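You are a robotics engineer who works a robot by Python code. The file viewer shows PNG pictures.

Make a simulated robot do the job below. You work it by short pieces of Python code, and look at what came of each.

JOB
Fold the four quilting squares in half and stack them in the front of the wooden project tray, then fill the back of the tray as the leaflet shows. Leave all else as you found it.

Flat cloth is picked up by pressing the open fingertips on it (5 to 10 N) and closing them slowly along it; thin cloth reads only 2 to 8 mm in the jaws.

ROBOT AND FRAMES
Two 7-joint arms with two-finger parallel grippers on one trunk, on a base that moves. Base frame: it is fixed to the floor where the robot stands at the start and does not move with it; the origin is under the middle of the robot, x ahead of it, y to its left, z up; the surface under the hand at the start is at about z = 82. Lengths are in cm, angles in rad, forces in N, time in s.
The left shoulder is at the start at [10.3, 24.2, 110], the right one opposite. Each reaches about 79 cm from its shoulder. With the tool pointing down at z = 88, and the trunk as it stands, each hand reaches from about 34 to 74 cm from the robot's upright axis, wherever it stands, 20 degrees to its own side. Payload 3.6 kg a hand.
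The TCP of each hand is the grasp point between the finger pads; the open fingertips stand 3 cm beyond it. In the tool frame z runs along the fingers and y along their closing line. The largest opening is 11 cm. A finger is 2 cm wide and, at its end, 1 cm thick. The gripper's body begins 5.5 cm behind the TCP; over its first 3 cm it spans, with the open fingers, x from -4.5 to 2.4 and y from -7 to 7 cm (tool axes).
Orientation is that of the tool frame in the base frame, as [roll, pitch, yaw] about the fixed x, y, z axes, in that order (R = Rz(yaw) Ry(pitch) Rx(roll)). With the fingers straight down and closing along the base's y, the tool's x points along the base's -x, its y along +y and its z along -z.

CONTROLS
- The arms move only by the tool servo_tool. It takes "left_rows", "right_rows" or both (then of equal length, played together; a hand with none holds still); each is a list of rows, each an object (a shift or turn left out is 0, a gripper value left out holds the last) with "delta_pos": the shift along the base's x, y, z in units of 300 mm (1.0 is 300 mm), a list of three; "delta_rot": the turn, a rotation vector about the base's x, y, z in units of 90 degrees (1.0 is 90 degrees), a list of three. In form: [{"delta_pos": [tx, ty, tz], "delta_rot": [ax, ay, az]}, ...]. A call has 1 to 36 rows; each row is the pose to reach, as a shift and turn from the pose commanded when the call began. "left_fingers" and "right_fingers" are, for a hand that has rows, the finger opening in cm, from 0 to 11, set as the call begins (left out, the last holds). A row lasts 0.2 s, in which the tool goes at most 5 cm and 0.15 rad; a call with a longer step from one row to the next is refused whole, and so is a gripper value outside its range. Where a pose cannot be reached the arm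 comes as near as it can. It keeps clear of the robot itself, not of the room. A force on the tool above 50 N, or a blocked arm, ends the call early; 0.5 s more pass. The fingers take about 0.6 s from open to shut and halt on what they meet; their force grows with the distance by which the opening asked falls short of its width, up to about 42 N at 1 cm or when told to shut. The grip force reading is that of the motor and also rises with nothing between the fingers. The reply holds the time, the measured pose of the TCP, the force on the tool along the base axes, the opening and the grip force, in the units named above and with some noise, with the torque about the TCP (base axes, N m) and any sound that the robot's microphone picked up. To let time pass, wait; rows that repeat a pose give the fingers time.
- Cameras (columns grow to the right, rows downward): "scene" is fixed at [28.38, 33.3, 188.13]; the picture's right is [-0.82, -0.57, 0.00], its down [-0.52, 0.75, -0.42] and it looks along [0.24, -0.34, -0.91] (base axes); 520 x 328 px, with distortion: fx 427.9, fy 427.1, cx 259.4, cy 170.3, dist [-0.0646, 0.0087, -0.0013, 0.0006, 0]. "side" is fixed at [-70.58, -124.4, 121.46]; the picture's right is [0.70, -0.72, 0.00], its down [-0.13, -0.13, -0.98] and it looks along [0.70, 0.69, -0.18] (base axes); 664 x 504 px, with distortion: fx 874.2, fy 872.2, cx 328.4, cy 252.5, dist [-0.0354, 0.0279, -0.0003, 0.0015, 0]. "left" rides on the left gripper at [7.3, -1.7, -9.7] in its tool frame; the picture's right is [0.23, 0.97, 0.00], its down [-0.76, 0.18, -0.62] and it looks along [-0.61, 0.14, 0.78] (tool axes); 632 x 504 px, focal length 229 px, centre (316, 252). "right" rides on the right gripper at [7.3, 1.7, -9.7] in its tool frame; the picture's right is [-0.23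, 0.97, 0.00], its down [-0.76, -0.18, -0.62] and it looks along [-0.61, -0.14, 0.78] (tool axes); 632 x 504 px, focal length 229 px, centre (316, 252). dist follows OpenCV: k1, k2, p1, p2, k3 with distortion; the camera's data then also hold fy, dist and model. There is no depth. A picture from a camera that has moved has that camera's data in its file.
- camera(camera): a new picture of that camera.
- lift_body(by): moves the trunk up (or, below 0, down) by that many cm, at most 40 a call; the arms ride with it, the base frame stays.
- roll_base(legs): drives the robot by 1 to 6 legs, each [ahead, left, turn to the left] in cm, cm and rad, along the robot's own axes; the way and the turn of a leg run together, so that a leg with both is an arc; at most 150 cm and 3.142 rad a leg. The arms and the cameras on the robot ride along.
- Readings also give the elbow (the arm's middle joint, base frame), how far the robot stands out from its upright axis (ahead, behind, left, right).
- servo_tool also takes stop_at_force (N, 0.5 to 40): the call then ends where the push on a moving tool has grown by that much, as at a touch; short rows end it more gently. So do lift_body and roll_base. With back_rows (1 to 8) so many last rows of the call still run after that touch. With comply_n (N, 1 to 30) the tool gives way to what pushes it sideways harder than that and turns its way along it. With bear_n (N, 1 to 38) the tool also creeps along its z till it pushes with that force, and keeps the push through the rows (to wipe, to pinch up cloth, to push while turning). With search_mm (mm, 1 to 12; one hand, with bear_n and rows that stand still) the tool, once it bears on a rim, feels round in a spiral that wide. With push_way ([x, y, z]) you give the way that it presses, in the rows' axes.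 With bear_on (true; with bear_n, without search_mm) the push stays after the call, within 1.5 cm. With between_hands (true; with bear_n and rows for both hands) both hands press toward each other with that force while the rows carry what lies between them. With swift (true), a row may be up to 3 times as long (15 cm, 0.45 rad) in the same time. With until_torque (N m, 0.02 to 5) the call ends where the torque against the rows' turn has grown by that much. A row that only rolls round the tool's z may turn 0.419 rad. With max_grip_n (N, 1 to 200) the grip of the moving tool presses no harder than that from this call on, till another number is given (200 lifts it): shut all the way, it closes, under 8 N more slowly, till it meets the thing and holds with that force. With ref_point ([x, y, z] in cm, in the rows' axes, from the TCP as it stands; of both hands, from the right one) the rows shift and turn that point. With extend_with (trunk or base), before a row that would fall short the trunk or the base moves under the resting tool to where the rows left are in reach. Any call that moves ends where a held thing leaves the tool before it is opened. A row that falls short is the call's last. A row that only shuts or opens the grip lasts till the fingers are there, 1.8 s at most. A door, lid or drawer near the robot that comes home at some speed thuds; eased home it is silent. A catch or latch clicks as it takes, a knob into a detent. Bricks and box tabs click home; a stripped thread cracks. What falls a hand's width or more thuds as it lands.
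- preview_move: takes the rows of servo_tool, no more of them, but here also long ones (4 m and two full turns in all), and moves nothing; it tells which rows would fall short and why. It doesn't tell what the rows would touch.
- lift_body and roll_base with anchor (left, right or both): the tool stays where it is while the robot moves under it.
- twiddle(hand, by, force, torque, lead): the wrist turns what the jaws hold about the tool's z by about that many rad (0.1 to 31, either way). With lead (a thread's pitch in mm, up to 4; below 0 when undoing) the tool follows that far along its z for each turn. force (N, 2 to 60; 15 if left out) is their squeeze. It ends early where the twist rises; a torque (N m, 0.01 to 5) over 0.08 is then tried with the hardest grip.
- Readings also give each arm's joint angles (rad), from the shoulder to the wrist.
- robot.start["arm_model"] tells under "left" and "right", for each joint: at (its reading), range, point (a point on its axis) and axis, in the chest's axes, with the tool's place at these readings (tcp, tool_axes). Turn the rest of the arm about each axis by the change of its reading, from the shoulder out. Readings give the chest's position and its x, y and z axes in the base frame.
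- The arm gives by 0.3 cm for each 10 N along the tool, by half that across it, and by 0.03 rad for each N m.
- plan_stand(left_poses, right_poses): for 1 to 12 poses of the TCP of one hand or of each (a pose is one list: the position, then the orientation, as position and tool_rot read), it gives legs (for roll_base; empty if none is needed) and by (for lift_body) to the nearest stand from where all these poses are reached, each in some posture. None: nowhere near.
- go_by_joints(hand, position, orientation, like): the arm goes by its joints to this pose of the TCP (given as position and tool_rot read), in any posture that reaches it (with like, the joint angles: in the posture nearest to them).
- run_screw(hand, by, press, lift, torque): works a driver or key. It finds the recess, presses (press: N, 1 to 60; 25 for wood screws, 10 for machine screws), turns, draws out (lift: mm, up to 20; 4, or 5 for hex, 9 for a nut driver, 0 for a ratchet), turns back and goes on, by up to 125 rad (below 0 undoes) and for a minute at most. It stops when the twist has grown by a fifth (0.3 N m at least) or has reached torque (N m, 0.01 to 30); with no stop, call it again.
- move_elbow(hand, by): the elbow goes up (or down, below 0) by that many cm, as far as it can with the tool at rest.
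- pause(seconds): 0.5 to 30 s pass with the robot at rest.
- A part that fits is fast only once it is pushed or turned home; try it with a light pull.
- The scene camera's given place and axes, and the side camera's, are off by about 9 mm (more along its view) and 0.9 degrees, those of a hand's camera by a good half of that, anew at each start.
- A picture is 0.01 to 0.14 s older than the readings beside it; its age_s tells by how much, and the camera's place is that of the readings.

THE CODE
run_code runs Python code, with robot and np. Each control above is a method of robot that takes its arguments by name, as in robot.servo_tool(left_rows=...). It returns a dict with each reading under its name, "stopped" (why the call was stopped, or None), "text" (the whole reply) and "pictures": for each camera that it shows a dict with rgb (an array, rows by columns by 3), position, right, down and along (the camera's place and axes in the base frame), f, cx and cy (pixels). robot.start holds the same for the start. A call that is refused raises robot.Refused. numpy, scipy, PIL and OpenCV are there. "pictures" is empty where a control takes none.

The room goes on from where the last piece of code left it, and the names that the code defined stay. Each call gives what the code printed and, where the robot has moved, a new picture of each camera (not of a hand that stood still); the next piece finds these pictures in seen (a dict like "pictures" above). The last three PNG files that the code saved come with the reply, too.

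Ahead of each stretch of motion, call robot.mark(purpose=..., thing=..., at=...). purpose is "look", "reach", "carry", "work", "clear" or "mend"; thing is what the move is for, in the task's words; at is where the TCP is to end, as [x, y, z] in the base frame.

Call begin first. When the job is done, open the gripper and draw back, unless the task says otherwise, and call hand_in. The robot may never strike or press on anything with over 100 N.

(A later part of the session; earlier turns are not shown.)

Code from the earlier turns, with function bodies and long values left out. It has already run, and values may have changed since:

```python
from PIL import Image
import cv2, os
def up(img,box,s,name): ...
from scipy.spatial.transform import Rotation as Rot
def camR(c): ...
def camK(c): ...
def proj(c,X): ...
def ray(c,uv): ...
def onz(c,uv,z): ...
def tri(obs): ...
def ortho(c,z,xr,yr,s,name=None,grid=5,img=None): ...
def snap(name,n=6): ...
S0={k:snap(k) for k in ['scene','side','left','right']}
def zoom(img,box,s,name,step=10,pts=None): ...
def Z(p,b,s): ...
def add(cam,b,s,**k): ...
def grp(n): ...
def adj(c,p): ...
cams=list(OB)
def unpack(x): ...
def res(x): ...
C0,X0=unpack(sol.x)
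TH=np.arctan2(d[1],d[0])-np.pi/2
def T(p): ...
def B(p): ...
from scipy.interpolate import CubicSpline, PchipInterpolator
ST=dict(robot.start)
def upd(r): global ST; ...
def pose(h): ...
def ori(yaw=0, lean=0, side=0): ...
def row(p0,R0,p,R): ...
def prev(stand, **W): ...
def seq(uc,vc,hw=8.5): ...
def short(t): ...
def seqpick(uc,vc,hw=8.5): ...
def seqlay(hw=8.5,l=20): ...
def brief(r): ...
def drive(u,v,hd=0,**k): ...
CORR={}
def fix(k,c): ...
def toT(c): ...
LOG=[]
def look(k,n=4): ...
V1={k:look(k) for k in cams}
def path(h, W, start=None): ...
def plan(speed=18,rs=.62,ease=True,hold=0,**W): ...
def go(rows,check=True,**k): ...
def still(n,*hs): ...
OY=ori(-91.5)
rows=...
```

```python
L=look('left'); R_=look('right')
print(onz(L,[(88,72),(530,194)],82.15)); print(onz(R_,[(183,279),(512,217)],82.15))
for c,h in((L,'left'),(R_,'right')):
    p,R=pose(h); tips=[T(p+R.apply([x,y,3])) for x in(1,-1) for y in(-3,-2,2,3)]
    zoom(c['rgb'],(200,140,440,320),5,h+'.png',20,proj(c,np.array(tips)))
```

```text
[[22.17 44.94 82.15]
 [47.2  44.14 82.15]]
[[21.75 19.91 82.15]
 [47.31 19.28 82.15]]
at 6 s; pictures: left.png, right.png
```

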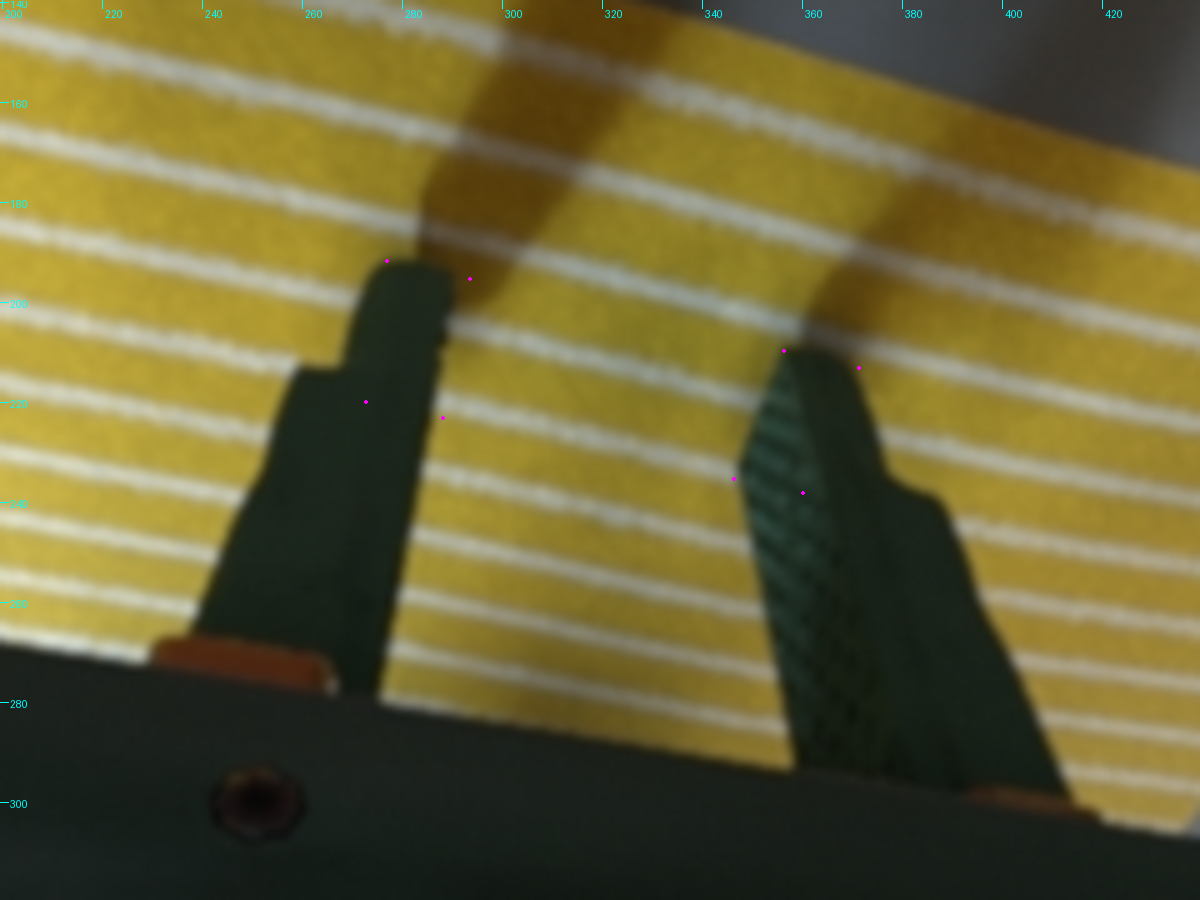

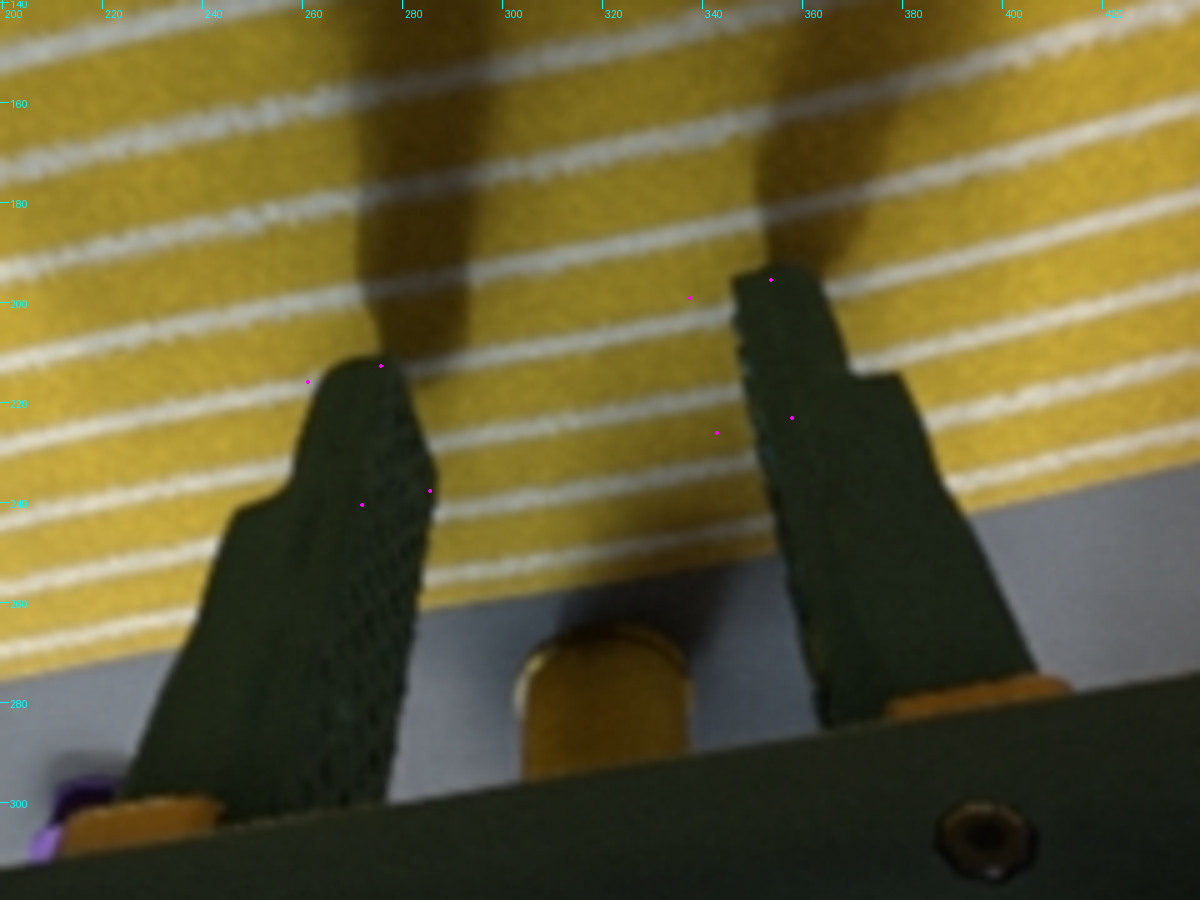

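```python
robot.mark(purpose='work',thing='yellow quilting square: pinch up its middle line',at=B([34.6,40.2,85]).tolist())
r=go(still(6,'left','right'),check=False,bear_n=7)
```

```text
t=7.8 stop=None
 left: T[34.59 40.15 85.16] F[2.28 0.76 5.9 ] w=4.02 g=0.0 el[ 18.89  64.4  101.9 ] q=[1.255, 1.066, -1.145, 2.227, 2.019, -2.061, 0.194]
 right: T[34.02 23.1  84.79] F[-1.22 -0.45  6.4 ] w=4.04 g=0.2 el[ 33.48  -5.8  103.01] q=[1.574, -0.042, -1.541, 1.62, -2.449, 1.984, -0.546]
 base T[-7.1  14.34] -0.21 chest z 110.42 
 ["left joints allow a turn about the tool's z of: [3.491, -2.793]", "right joints allow a turn about the tool's z of: [3.84, -2.618]"]
at 8 s; pictures: scene, right, left, side
```

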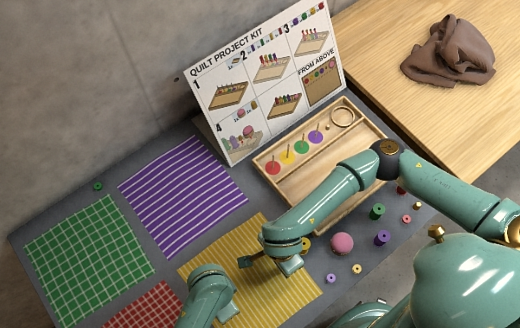

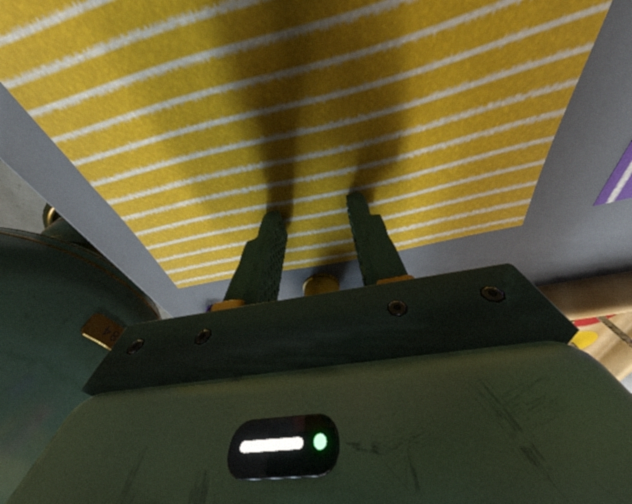

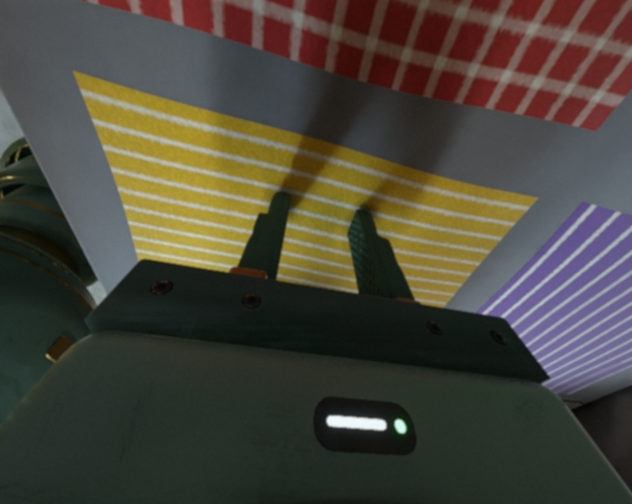

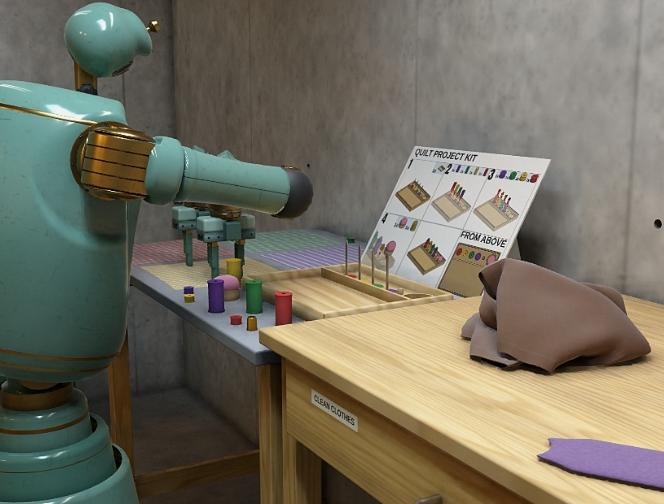

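```python
r=go(still(7,'left','right'),check=False,bear_n=7,left_fingers=0,right_fingers=0,max_grip_n=25)
```

```text
t=10.9 stop=None
 left: T[34.54 40.12 85.18] F[-0.82  0.7   5.8 ] w=0.2 g=25.7 el[ 18.89  64.4  101.9 ] q=[1.253, 1.066, -1.145, 2.229, 2.019, -2.058, 0.192]
 right: T[34.03 23.17 84.77] F[-0.84 -1.07  9.  ] w=0.18 g=25.2 el[ 33.4   -5.82 103.01] q=[1.574, -0.04, -1.539, 1.621, -2.449, 1.977, -0.546]
 base T[-7.11 14.34] -0.21 chest z 110.43 
 ["left joints allow a turn about the tool's z of: [3.491, -2.793]", "right joints allow a turn about the tool's z of: [3.84, -2.618]"]
at 11 s; pictures: scene, right, left, side
```

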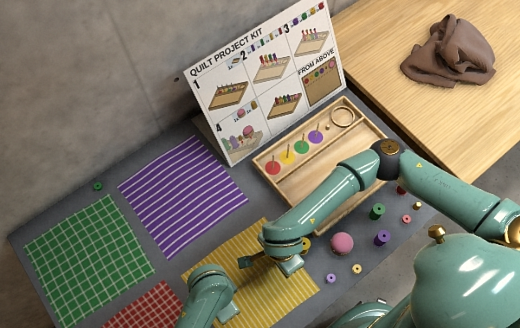

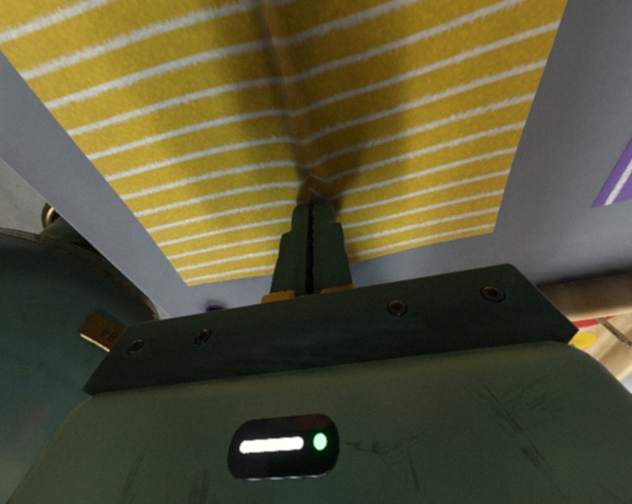

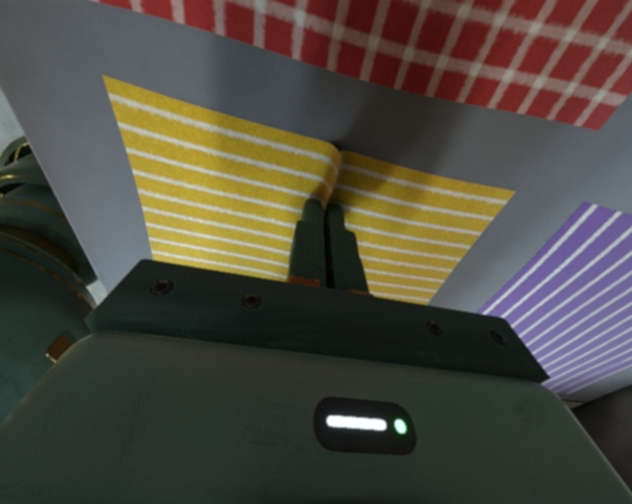

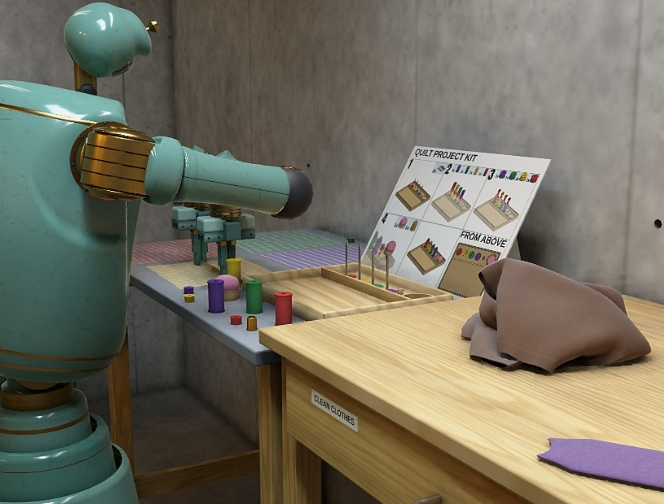

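```python
L=look('left'); R_=look('right')
print(onz(L,[(103,75),(515,191)],82.3)); print(onz(R_,[(188,286),(494,233)],82.0))
robot.mark(purpose='work',thing='yellow quilting square: fold in half by lifting its middle',at=B([34.6,40.1,104]).tolist())
rows=plan(speed=12,left=[((34.6,40.15,104.2),OY)],right=[((34.05,23.15,103.8),OY)])
r=go(rows)
```

```text
[[23.51 45.05 82.3 ]
 [45.25 44.27 82.3 ]]
[[22.85 19.91 82.  ]
 [45.66 19.15 82.  ]]
t=13.4 stop=None
 left: T[ 34.68  40.15 103.94] F[-0.4  -1.88 -0.3 ] w=0.18 g=26.0 el[ 20.99  63.96 114.12] q=[1.998, 1.047, -1.337, 2.138, 2.763, -2.36, 0.435]
 right: T[ 33.96  23.17 103.58] F[-0.1   2.16  0.1 ] w=0.18 g=26.2 el[ 33.57  -4.94 115.6 ] q=[1.965, -0.072, -1.33, 1.557, -2.227, 2.262, -0.696]
 base T[-7.11 14.34] -0.21 chest z 110.41 
 ["left joints allow a turn about the tool's z of: [3.491, -3.142]", "right joints allow a turn about the tool's z of: [4.014, -2.443]"]
at 14 s; pictures: scene, right, left, side
```

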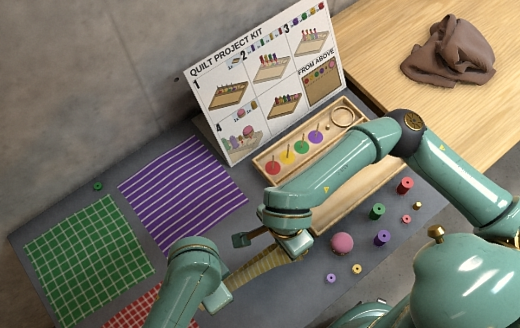

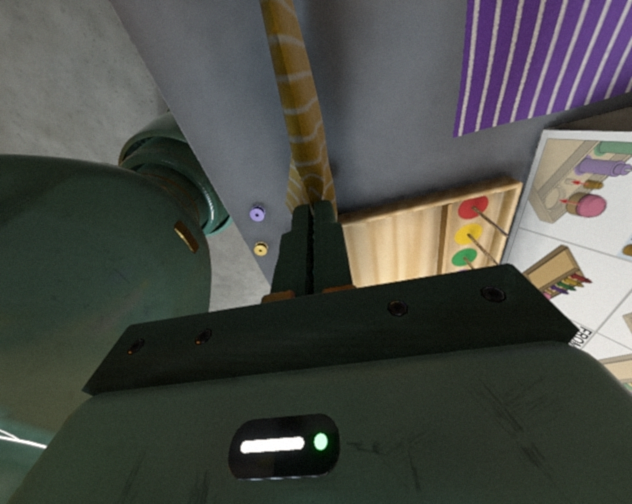

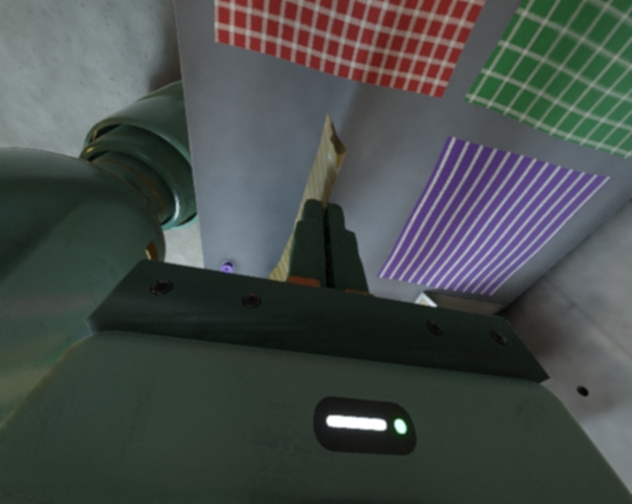

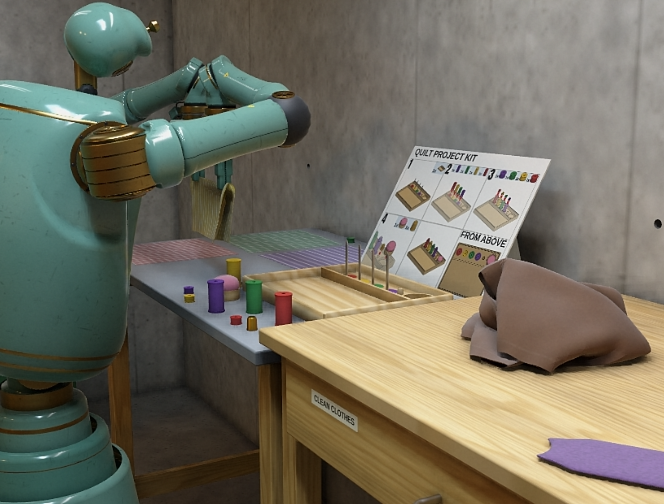

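```python
D=look('side'); L=look('left')
pl,_=pose('left');pr,_=pose('right')
pts=[[34.3,v,z] for v in(19.1,44.3) for z in (101,90,89,88)]
zoom(D['rgb'],(160,140,280,280),8,'a.png',10,proj(D,np.array(pts)))
zoom(L['rgb'],(250,90,400,300),5,'b.png',10,proj(L,np.array(pts)))
```

```text
at 14 s; pictures: a.png, b.png
```

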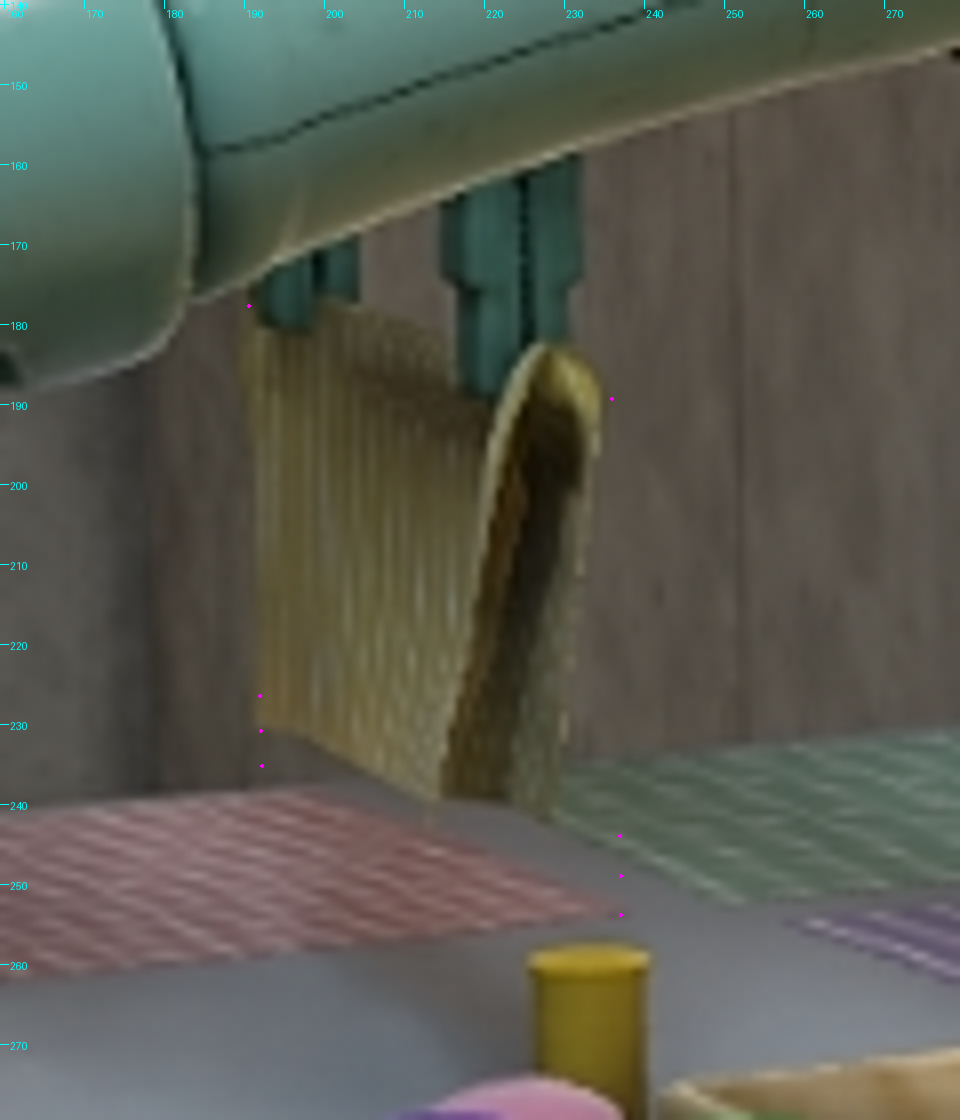

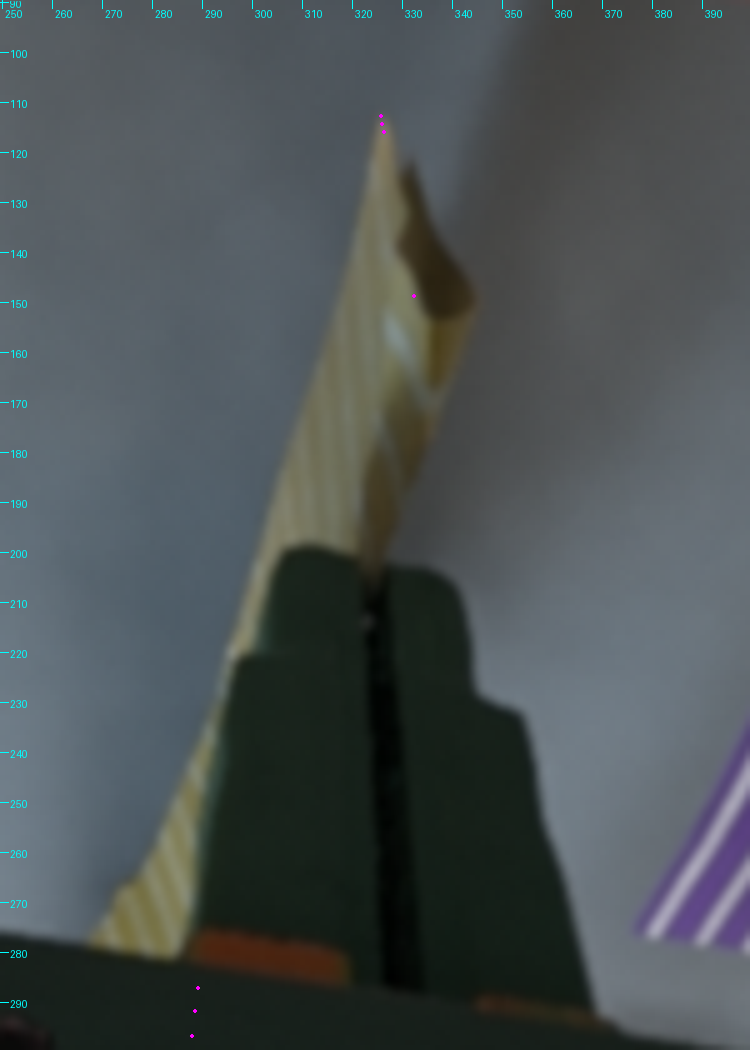

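```python
O=ori(-90)
def two(pts,hw=8.4,vc=None,dz=(0.2,-0.2),du=(0.05,-0.3)):
    # pts: (tip u, centre v, tip z, lean)
    W={'left':[],'right':[]}
    for u,v,z,l in pts:
        a=np.radians(l); c=np.array([u-3*np.sin(a),v,z+3*np.cos(a)])
        W['left'].append((c+[du[0],hw,dz[0]],ori(-90,l))); W['right'].append((c+[du[1],-hw,dz[1]],ori(-90,l)))
    return W
robot.mark(purpose='carry',thing='folded yellow square to the front of the tray',at=B([47,4.5,98.3]).tolist())
rows=plan(speed=16,**two([(41,18,101.7,0),(45.5,0,101,0),(46.8,-3.9,98,0),(47,-3.9,95.6,0)]))
print(len(rows['left_rows']))
r=go(rows)
```

```text
16
t=17.4 stop=None
 left: T[47.04  4.52 98.71] F[-0.01 -0.32  0.1 ] w=0.18 g=26.0 el[ 33.32  29.63 112.5 ] q=[1.871, -0.188, -1.375, 0.979, 2.292, -2.185, 0.367]
 right: T[ 46.79 -12.38  98.29] F[-0.33  0.43  0.8 ] w=0.18 g=25.6 el[ 25.49 -31.61 113.51] q=[1.958, 0.853, -1.552, 1.689, -2.169, 2.094, -1.445]
 base T[-7.11 14.34] -0.21 chest z 110.41 
 ["left joints allow a turn about the tool's z of: [3.665, -2.967]", "right joints allow a turn about the tool's z of: [4.887, -1.571]"]
at 18 s; pictures: scene, right, left, side
```

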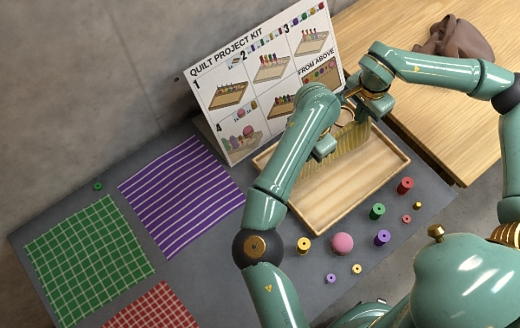

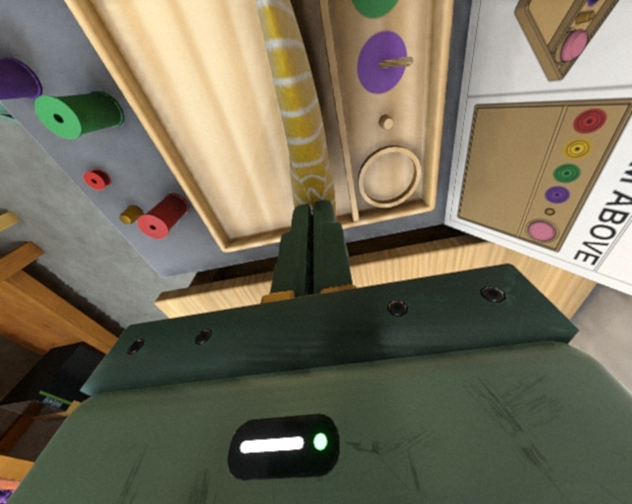

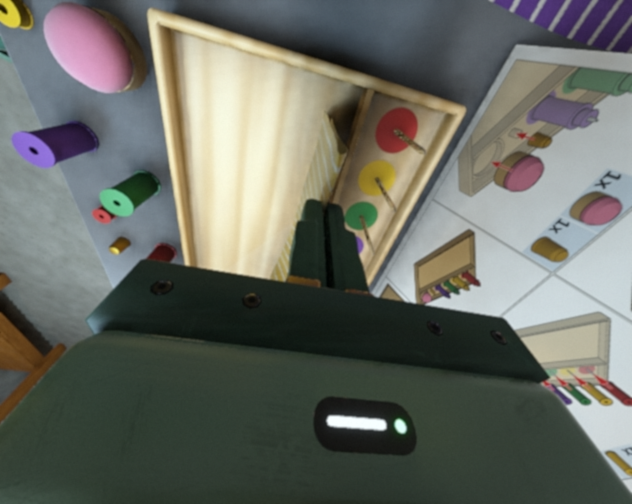

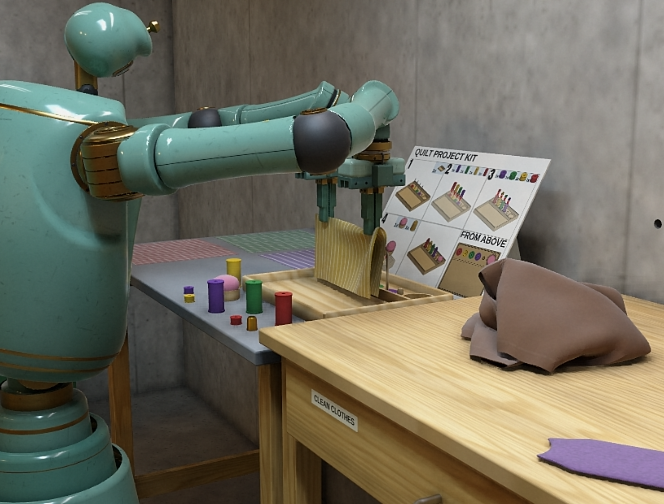

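```python
D=look('side'); L=look('left',6); R_=look('right',6); V2={'left':L,'right':R_}
pts=[[47,v,z] for v in(-16.5,8.7) for z in (95.6,84.3,83.3)]
zoom(D['rgb'],(295,200,415,320),8,'a.png',10,proj(D,np.array(pts)))
def leaf(c,name):
    s=36; a=np.arange(31,-1,-1/s); vv=np.arange(18,-25,-1/s); Vg,Ag=np.meshgrid(vv,a)
    d=np.array([14.65,26.4]);d/=np.linalg.norm(d)
    X=np.stack([60.9+Ag*d[0],Vg,82+Ag*d[1]],-1); uv=proj(c,X).astype(np.float32)
    Image.fromarray(cv2.remap(c['rgb'],uv[...,0],uv[...,1],cv2.INTER_CUBIC)).save(name)
leaf(L,'b.png'); leaf(R_,'c.png')
```

```text
at 18 s; pictures: a.png, b.png, c.png
```

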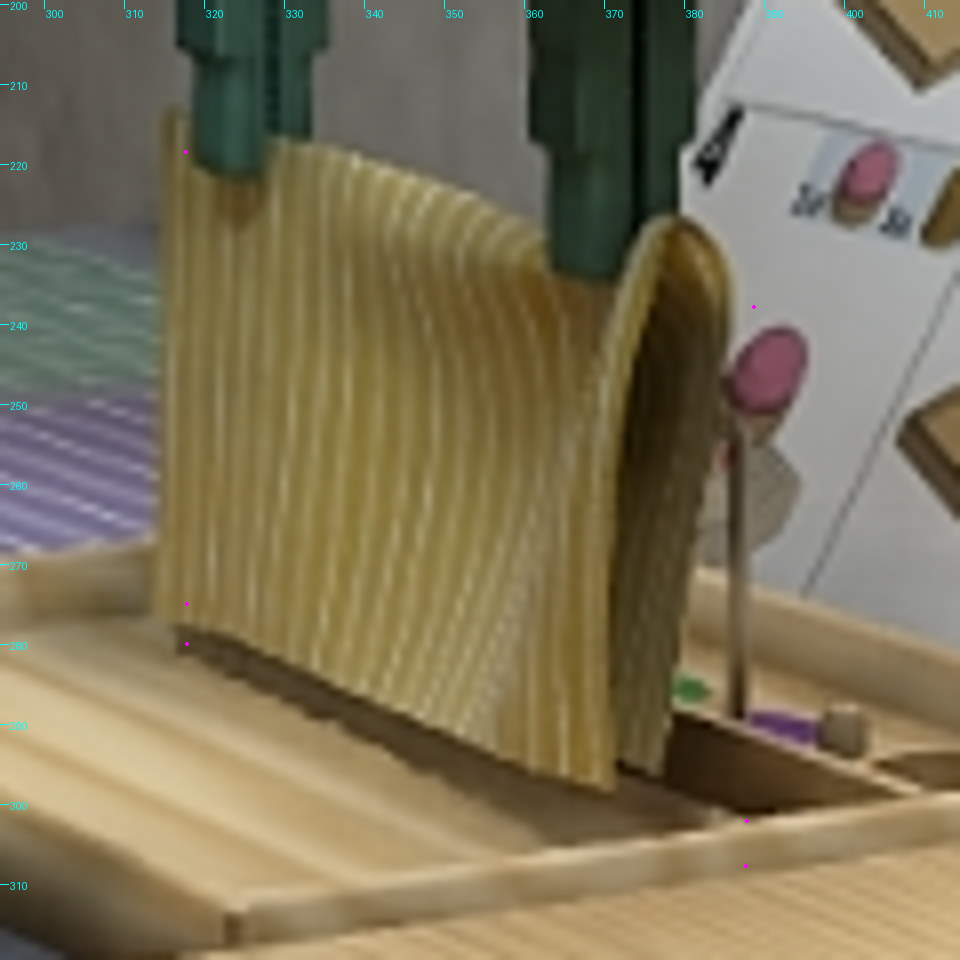

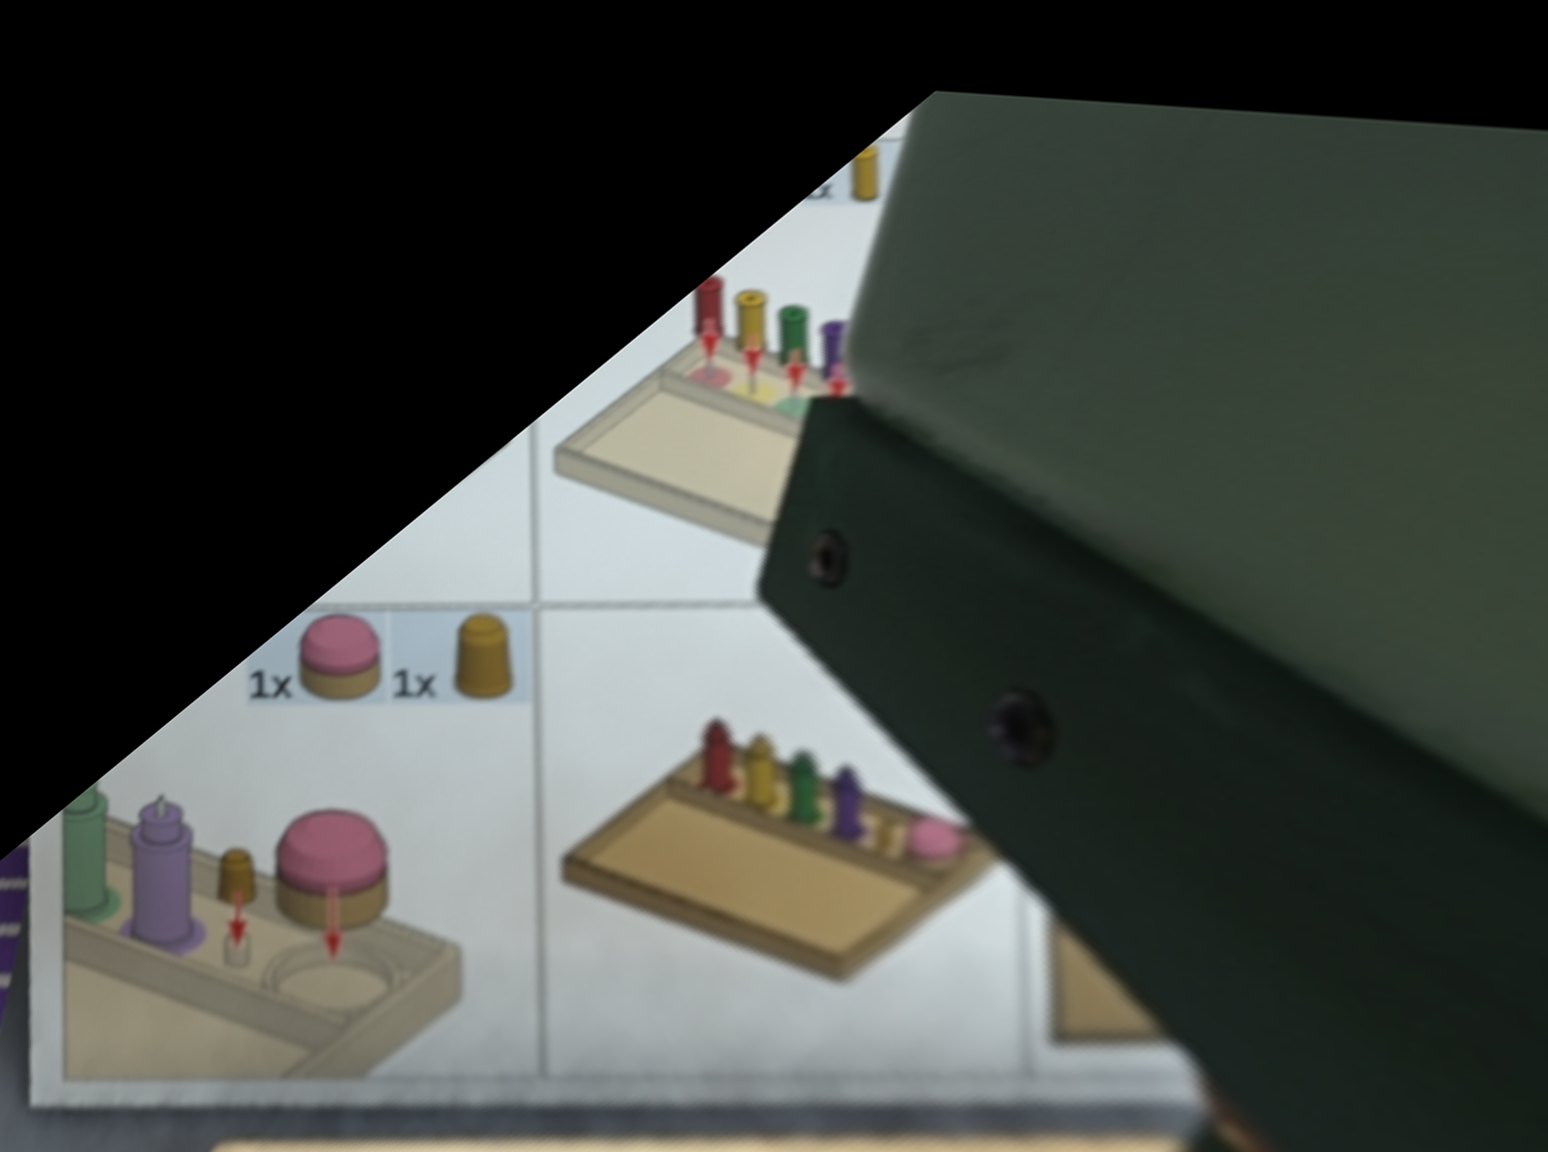

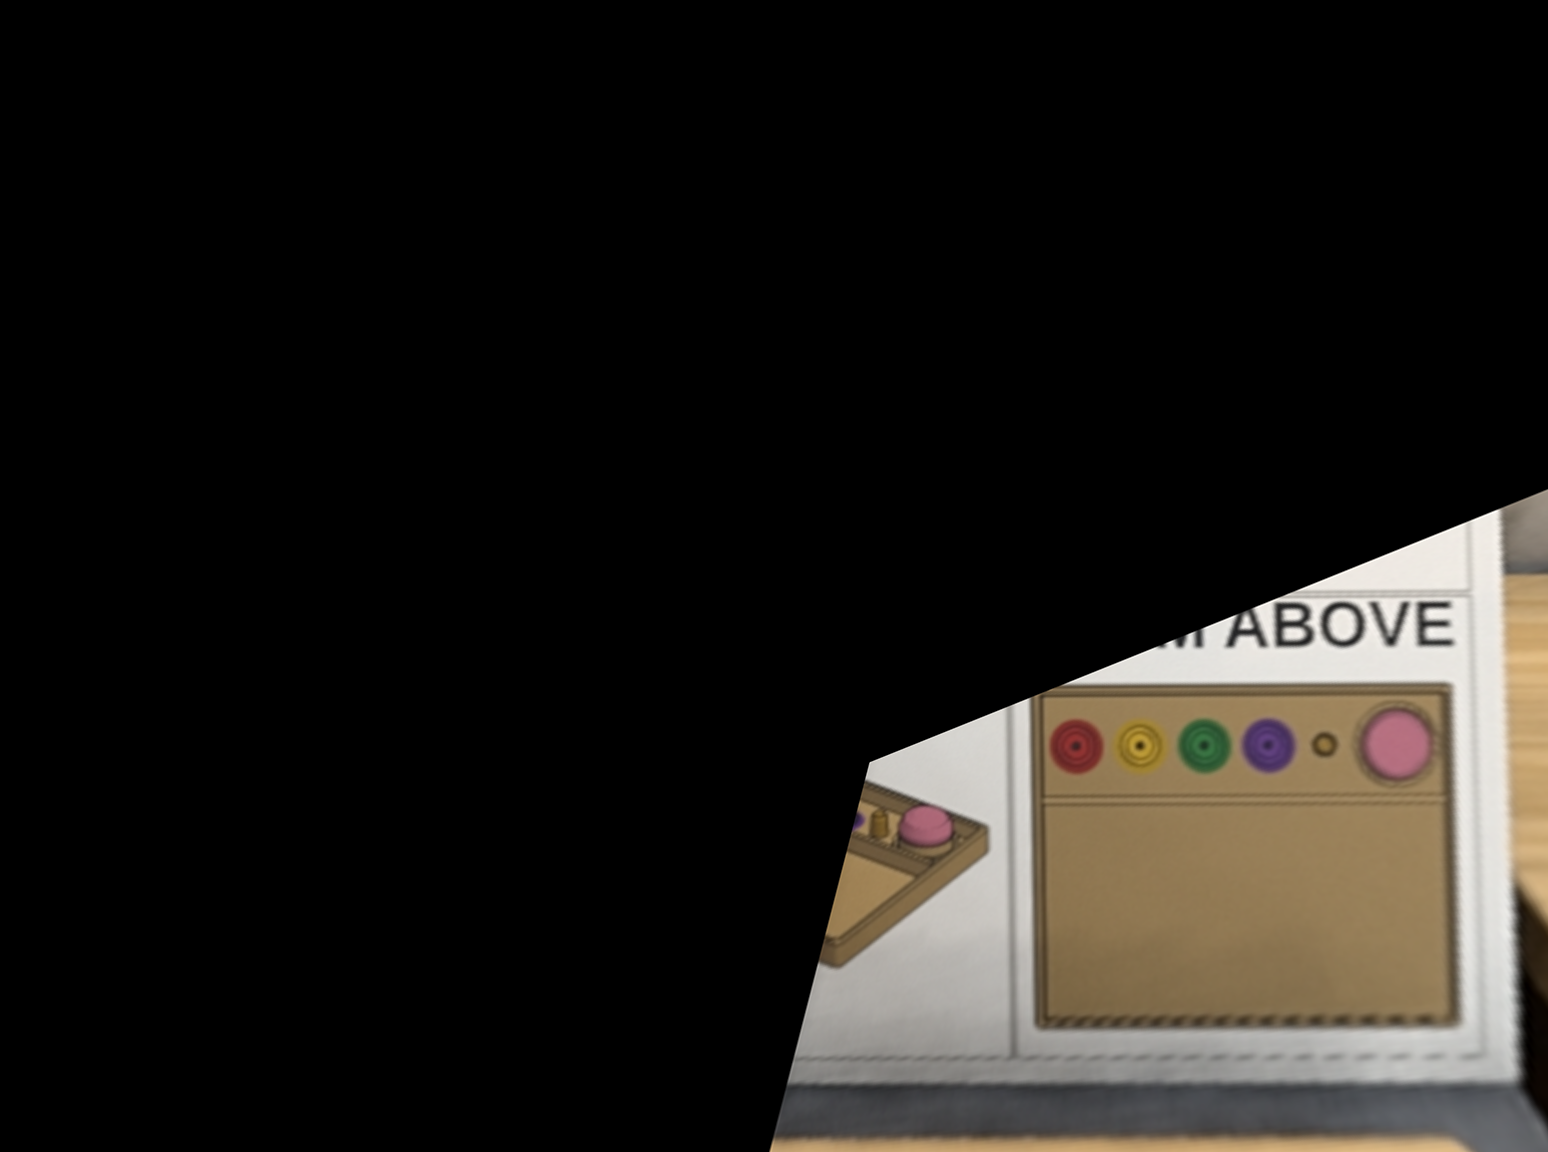

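```python
rows=plan(speed=9,**two([(46.9,-3.9,94.5,0),(45.2,-3.9,93.4,5),(42.2,-3.9,91.2,13),(38.9,-3.9,88.2,21),(36.1,-3.9,85.0,25)],hw=8.45))
print(len(rows['left_rows']))
r=go(rows)
```

```text
12
t=20.8 stop=None
 left: T[34.81  4.55 88.01] F[ 0.18 -0.26  0.2 ] w=0.18 g=25.3 el[ 34.    32.34 108.5 ] q=[1.765, -0.101, -1.691, 1.815, 1.758, -1.99, 1.026]
 right: T[ 34.72 -12.34  87.52] F[-0.12  0.07  0.9 ] w=0.18 g=25.4 el[ 15.07 -38.75 106.79] q=[1.524, 1.255, -1.503, 2.512, -2.707, 1.679, -0.775]
 base T[-7.11 14.34] -0.21 chest z 110.46 
 ["left joints allow a turn about the tool's z of: [4.189, -1.92]", "right joints allow a turn about the tool's z of: [0.0, 0.0]"]
at 21 s; pictures: scene, right, left, side
```

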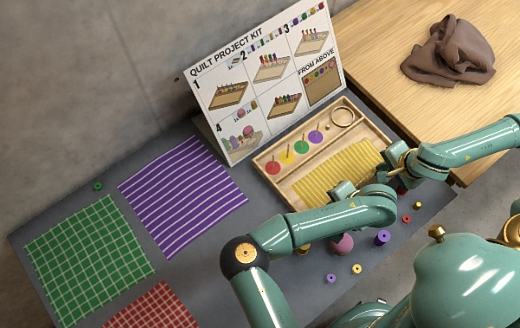

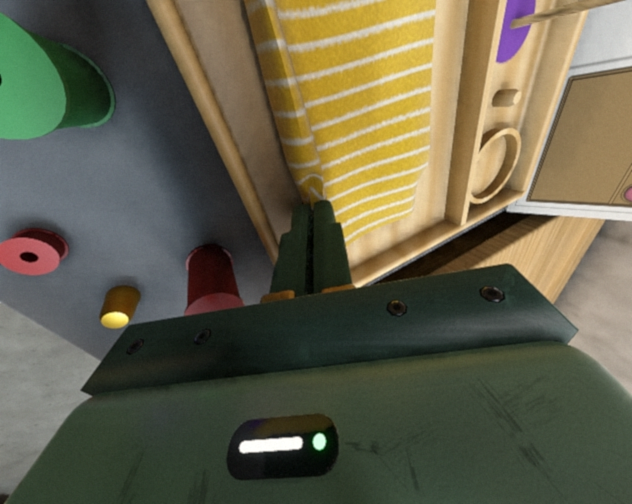

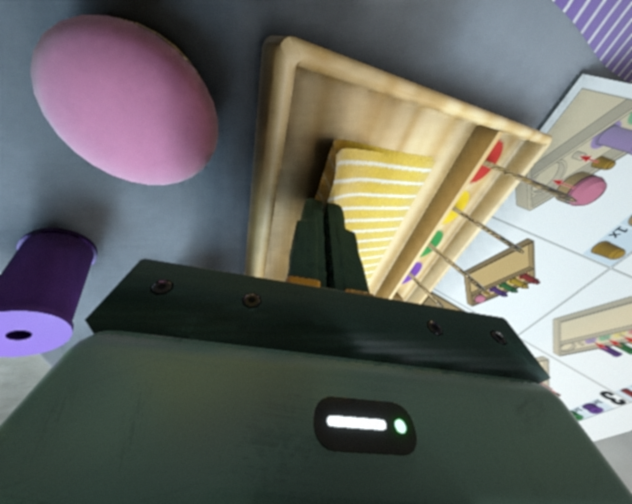

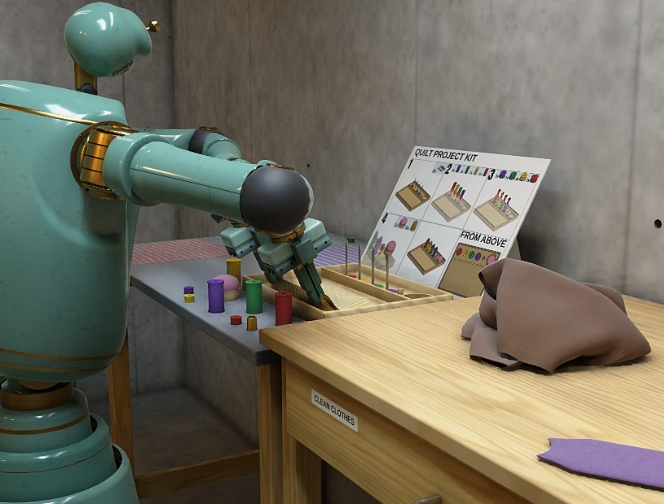

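```python
def pre(rows,n):
    return {k:[{'delta_pos':[0,0,0]}]*n+v for k,v in rows.items()}
robot.mark(purpose='clear',thing='folded yellow square',at=B([35,4.5,99]).tolist())
rows=pre(plan(speed=14,**two([(35.5,-3.9,87.5,21),(35.3,-3.9,91.5,10),(35,-3.9,96,0)],hw=8.5)),2)
r=go(rows,left_fingers=1.8,right_fingers=1.8)
```

```text
NOT MOVED: right hand would fall short: row 3, 4 (row 3: joint 4 at its end (1 is at the shoulder); short by 0.7 cm and 0.0 rad; another posture of the arm reaches the last pose; with extend_with the robot looks for a place from which the rows are in reach)
at 21 s; pictures: scene, side
```

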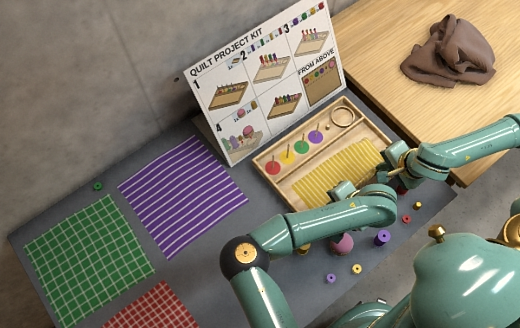

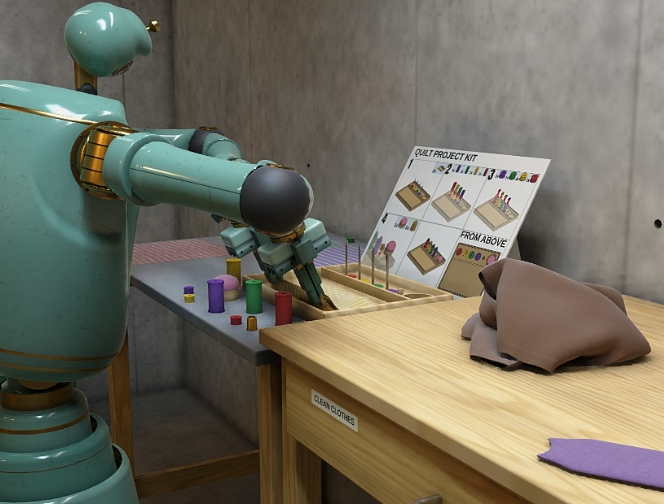

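```python
rows=pre(plan(speed=14,**two([(35.6,-3.9,86.8,16),(35.4,-3.9,90.5,4),(36,-3.9,95,0)],hw=8.5)),2)
r=go(rows,left_fingers=1.8,right_fingers=1.8)
```

```text
t=23.3 stop=None
 left: T[36.07  4.58 98.19] F[ 0.07  0.12 -0.1 ] w=1.78 g=0.1 el[ 34.02  33.37 113.59] q=[1.908, -0.068, -1.452, 1.52, 2.372, -2.075, 0.733]
 right: T[ 35.5  -12.45  97.88] F[-0.38 -0.11  0.6 ] w=1.78 g=0.0 el[ 19.78 -36.36 111.6 ] q=[1.868, 1.096, -1.398, 2.178, -2.166, 2.152, -1.223]
 base T[-7.11 14.34] -0.21 chest z 110.47 
 ["left joints allow a turn about the tool's z of: [4.189, -2.967]", "right joints allow a turn about the tool's z of: [4.712, -1.92]"]
at 23 s; pictures: scene, right, left, side
```

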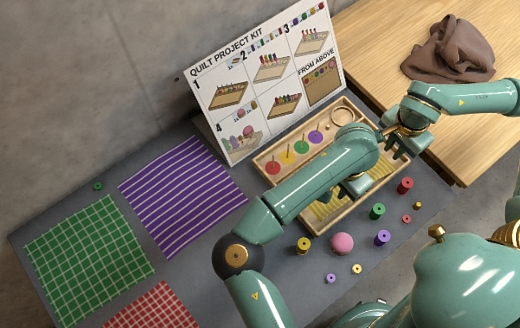

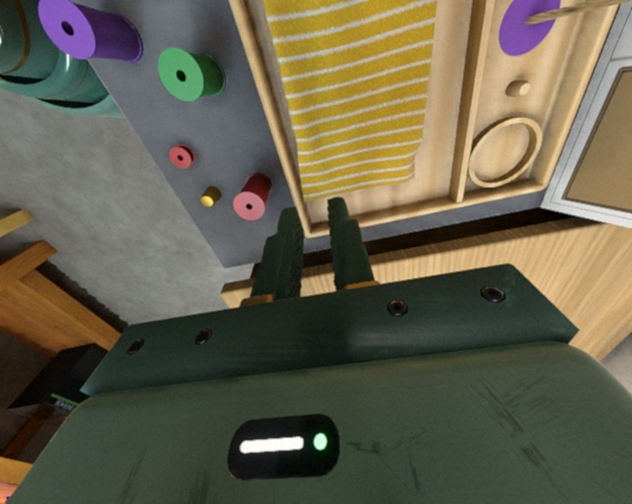

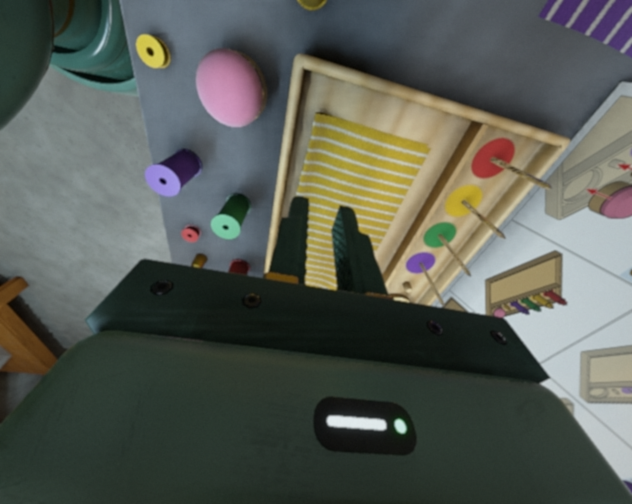

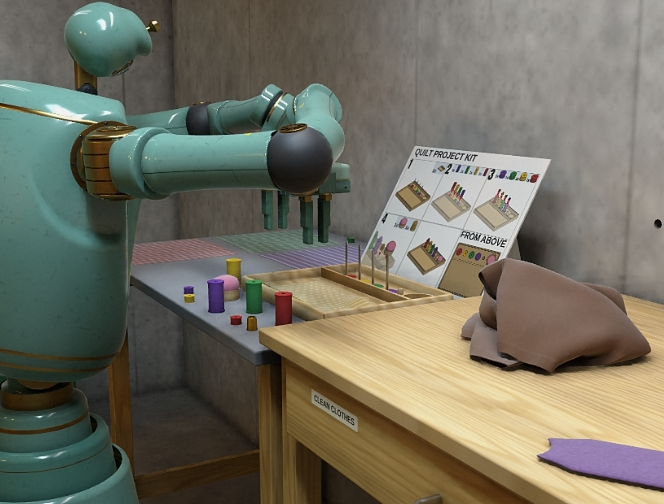

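```python
D=look('side'); L=look('left'); R_=look('right'); V3={'left':L,'right':R_}
def traymap(z=83.8):
    a=ortho(L,z,(30,52),(-22,14),26,'a.png'); b=ortho(R_,z,(30,52),(-22,14),26,'b.png')
    I=Image.new('RGB',(a.shape[1],2*a.shape[0])); I.paste(Image.open('a.png'),(0,0)); I.paste(Image.open('b.png'),(0,a.shape[0])); I.save('a.png'); os.remove('b.png')
    zoom(D['rgb'],(240,250,420,330),7,'c.png',10)
traymap()
```

```text
at 23 s; pictures: a.png, c.png
```

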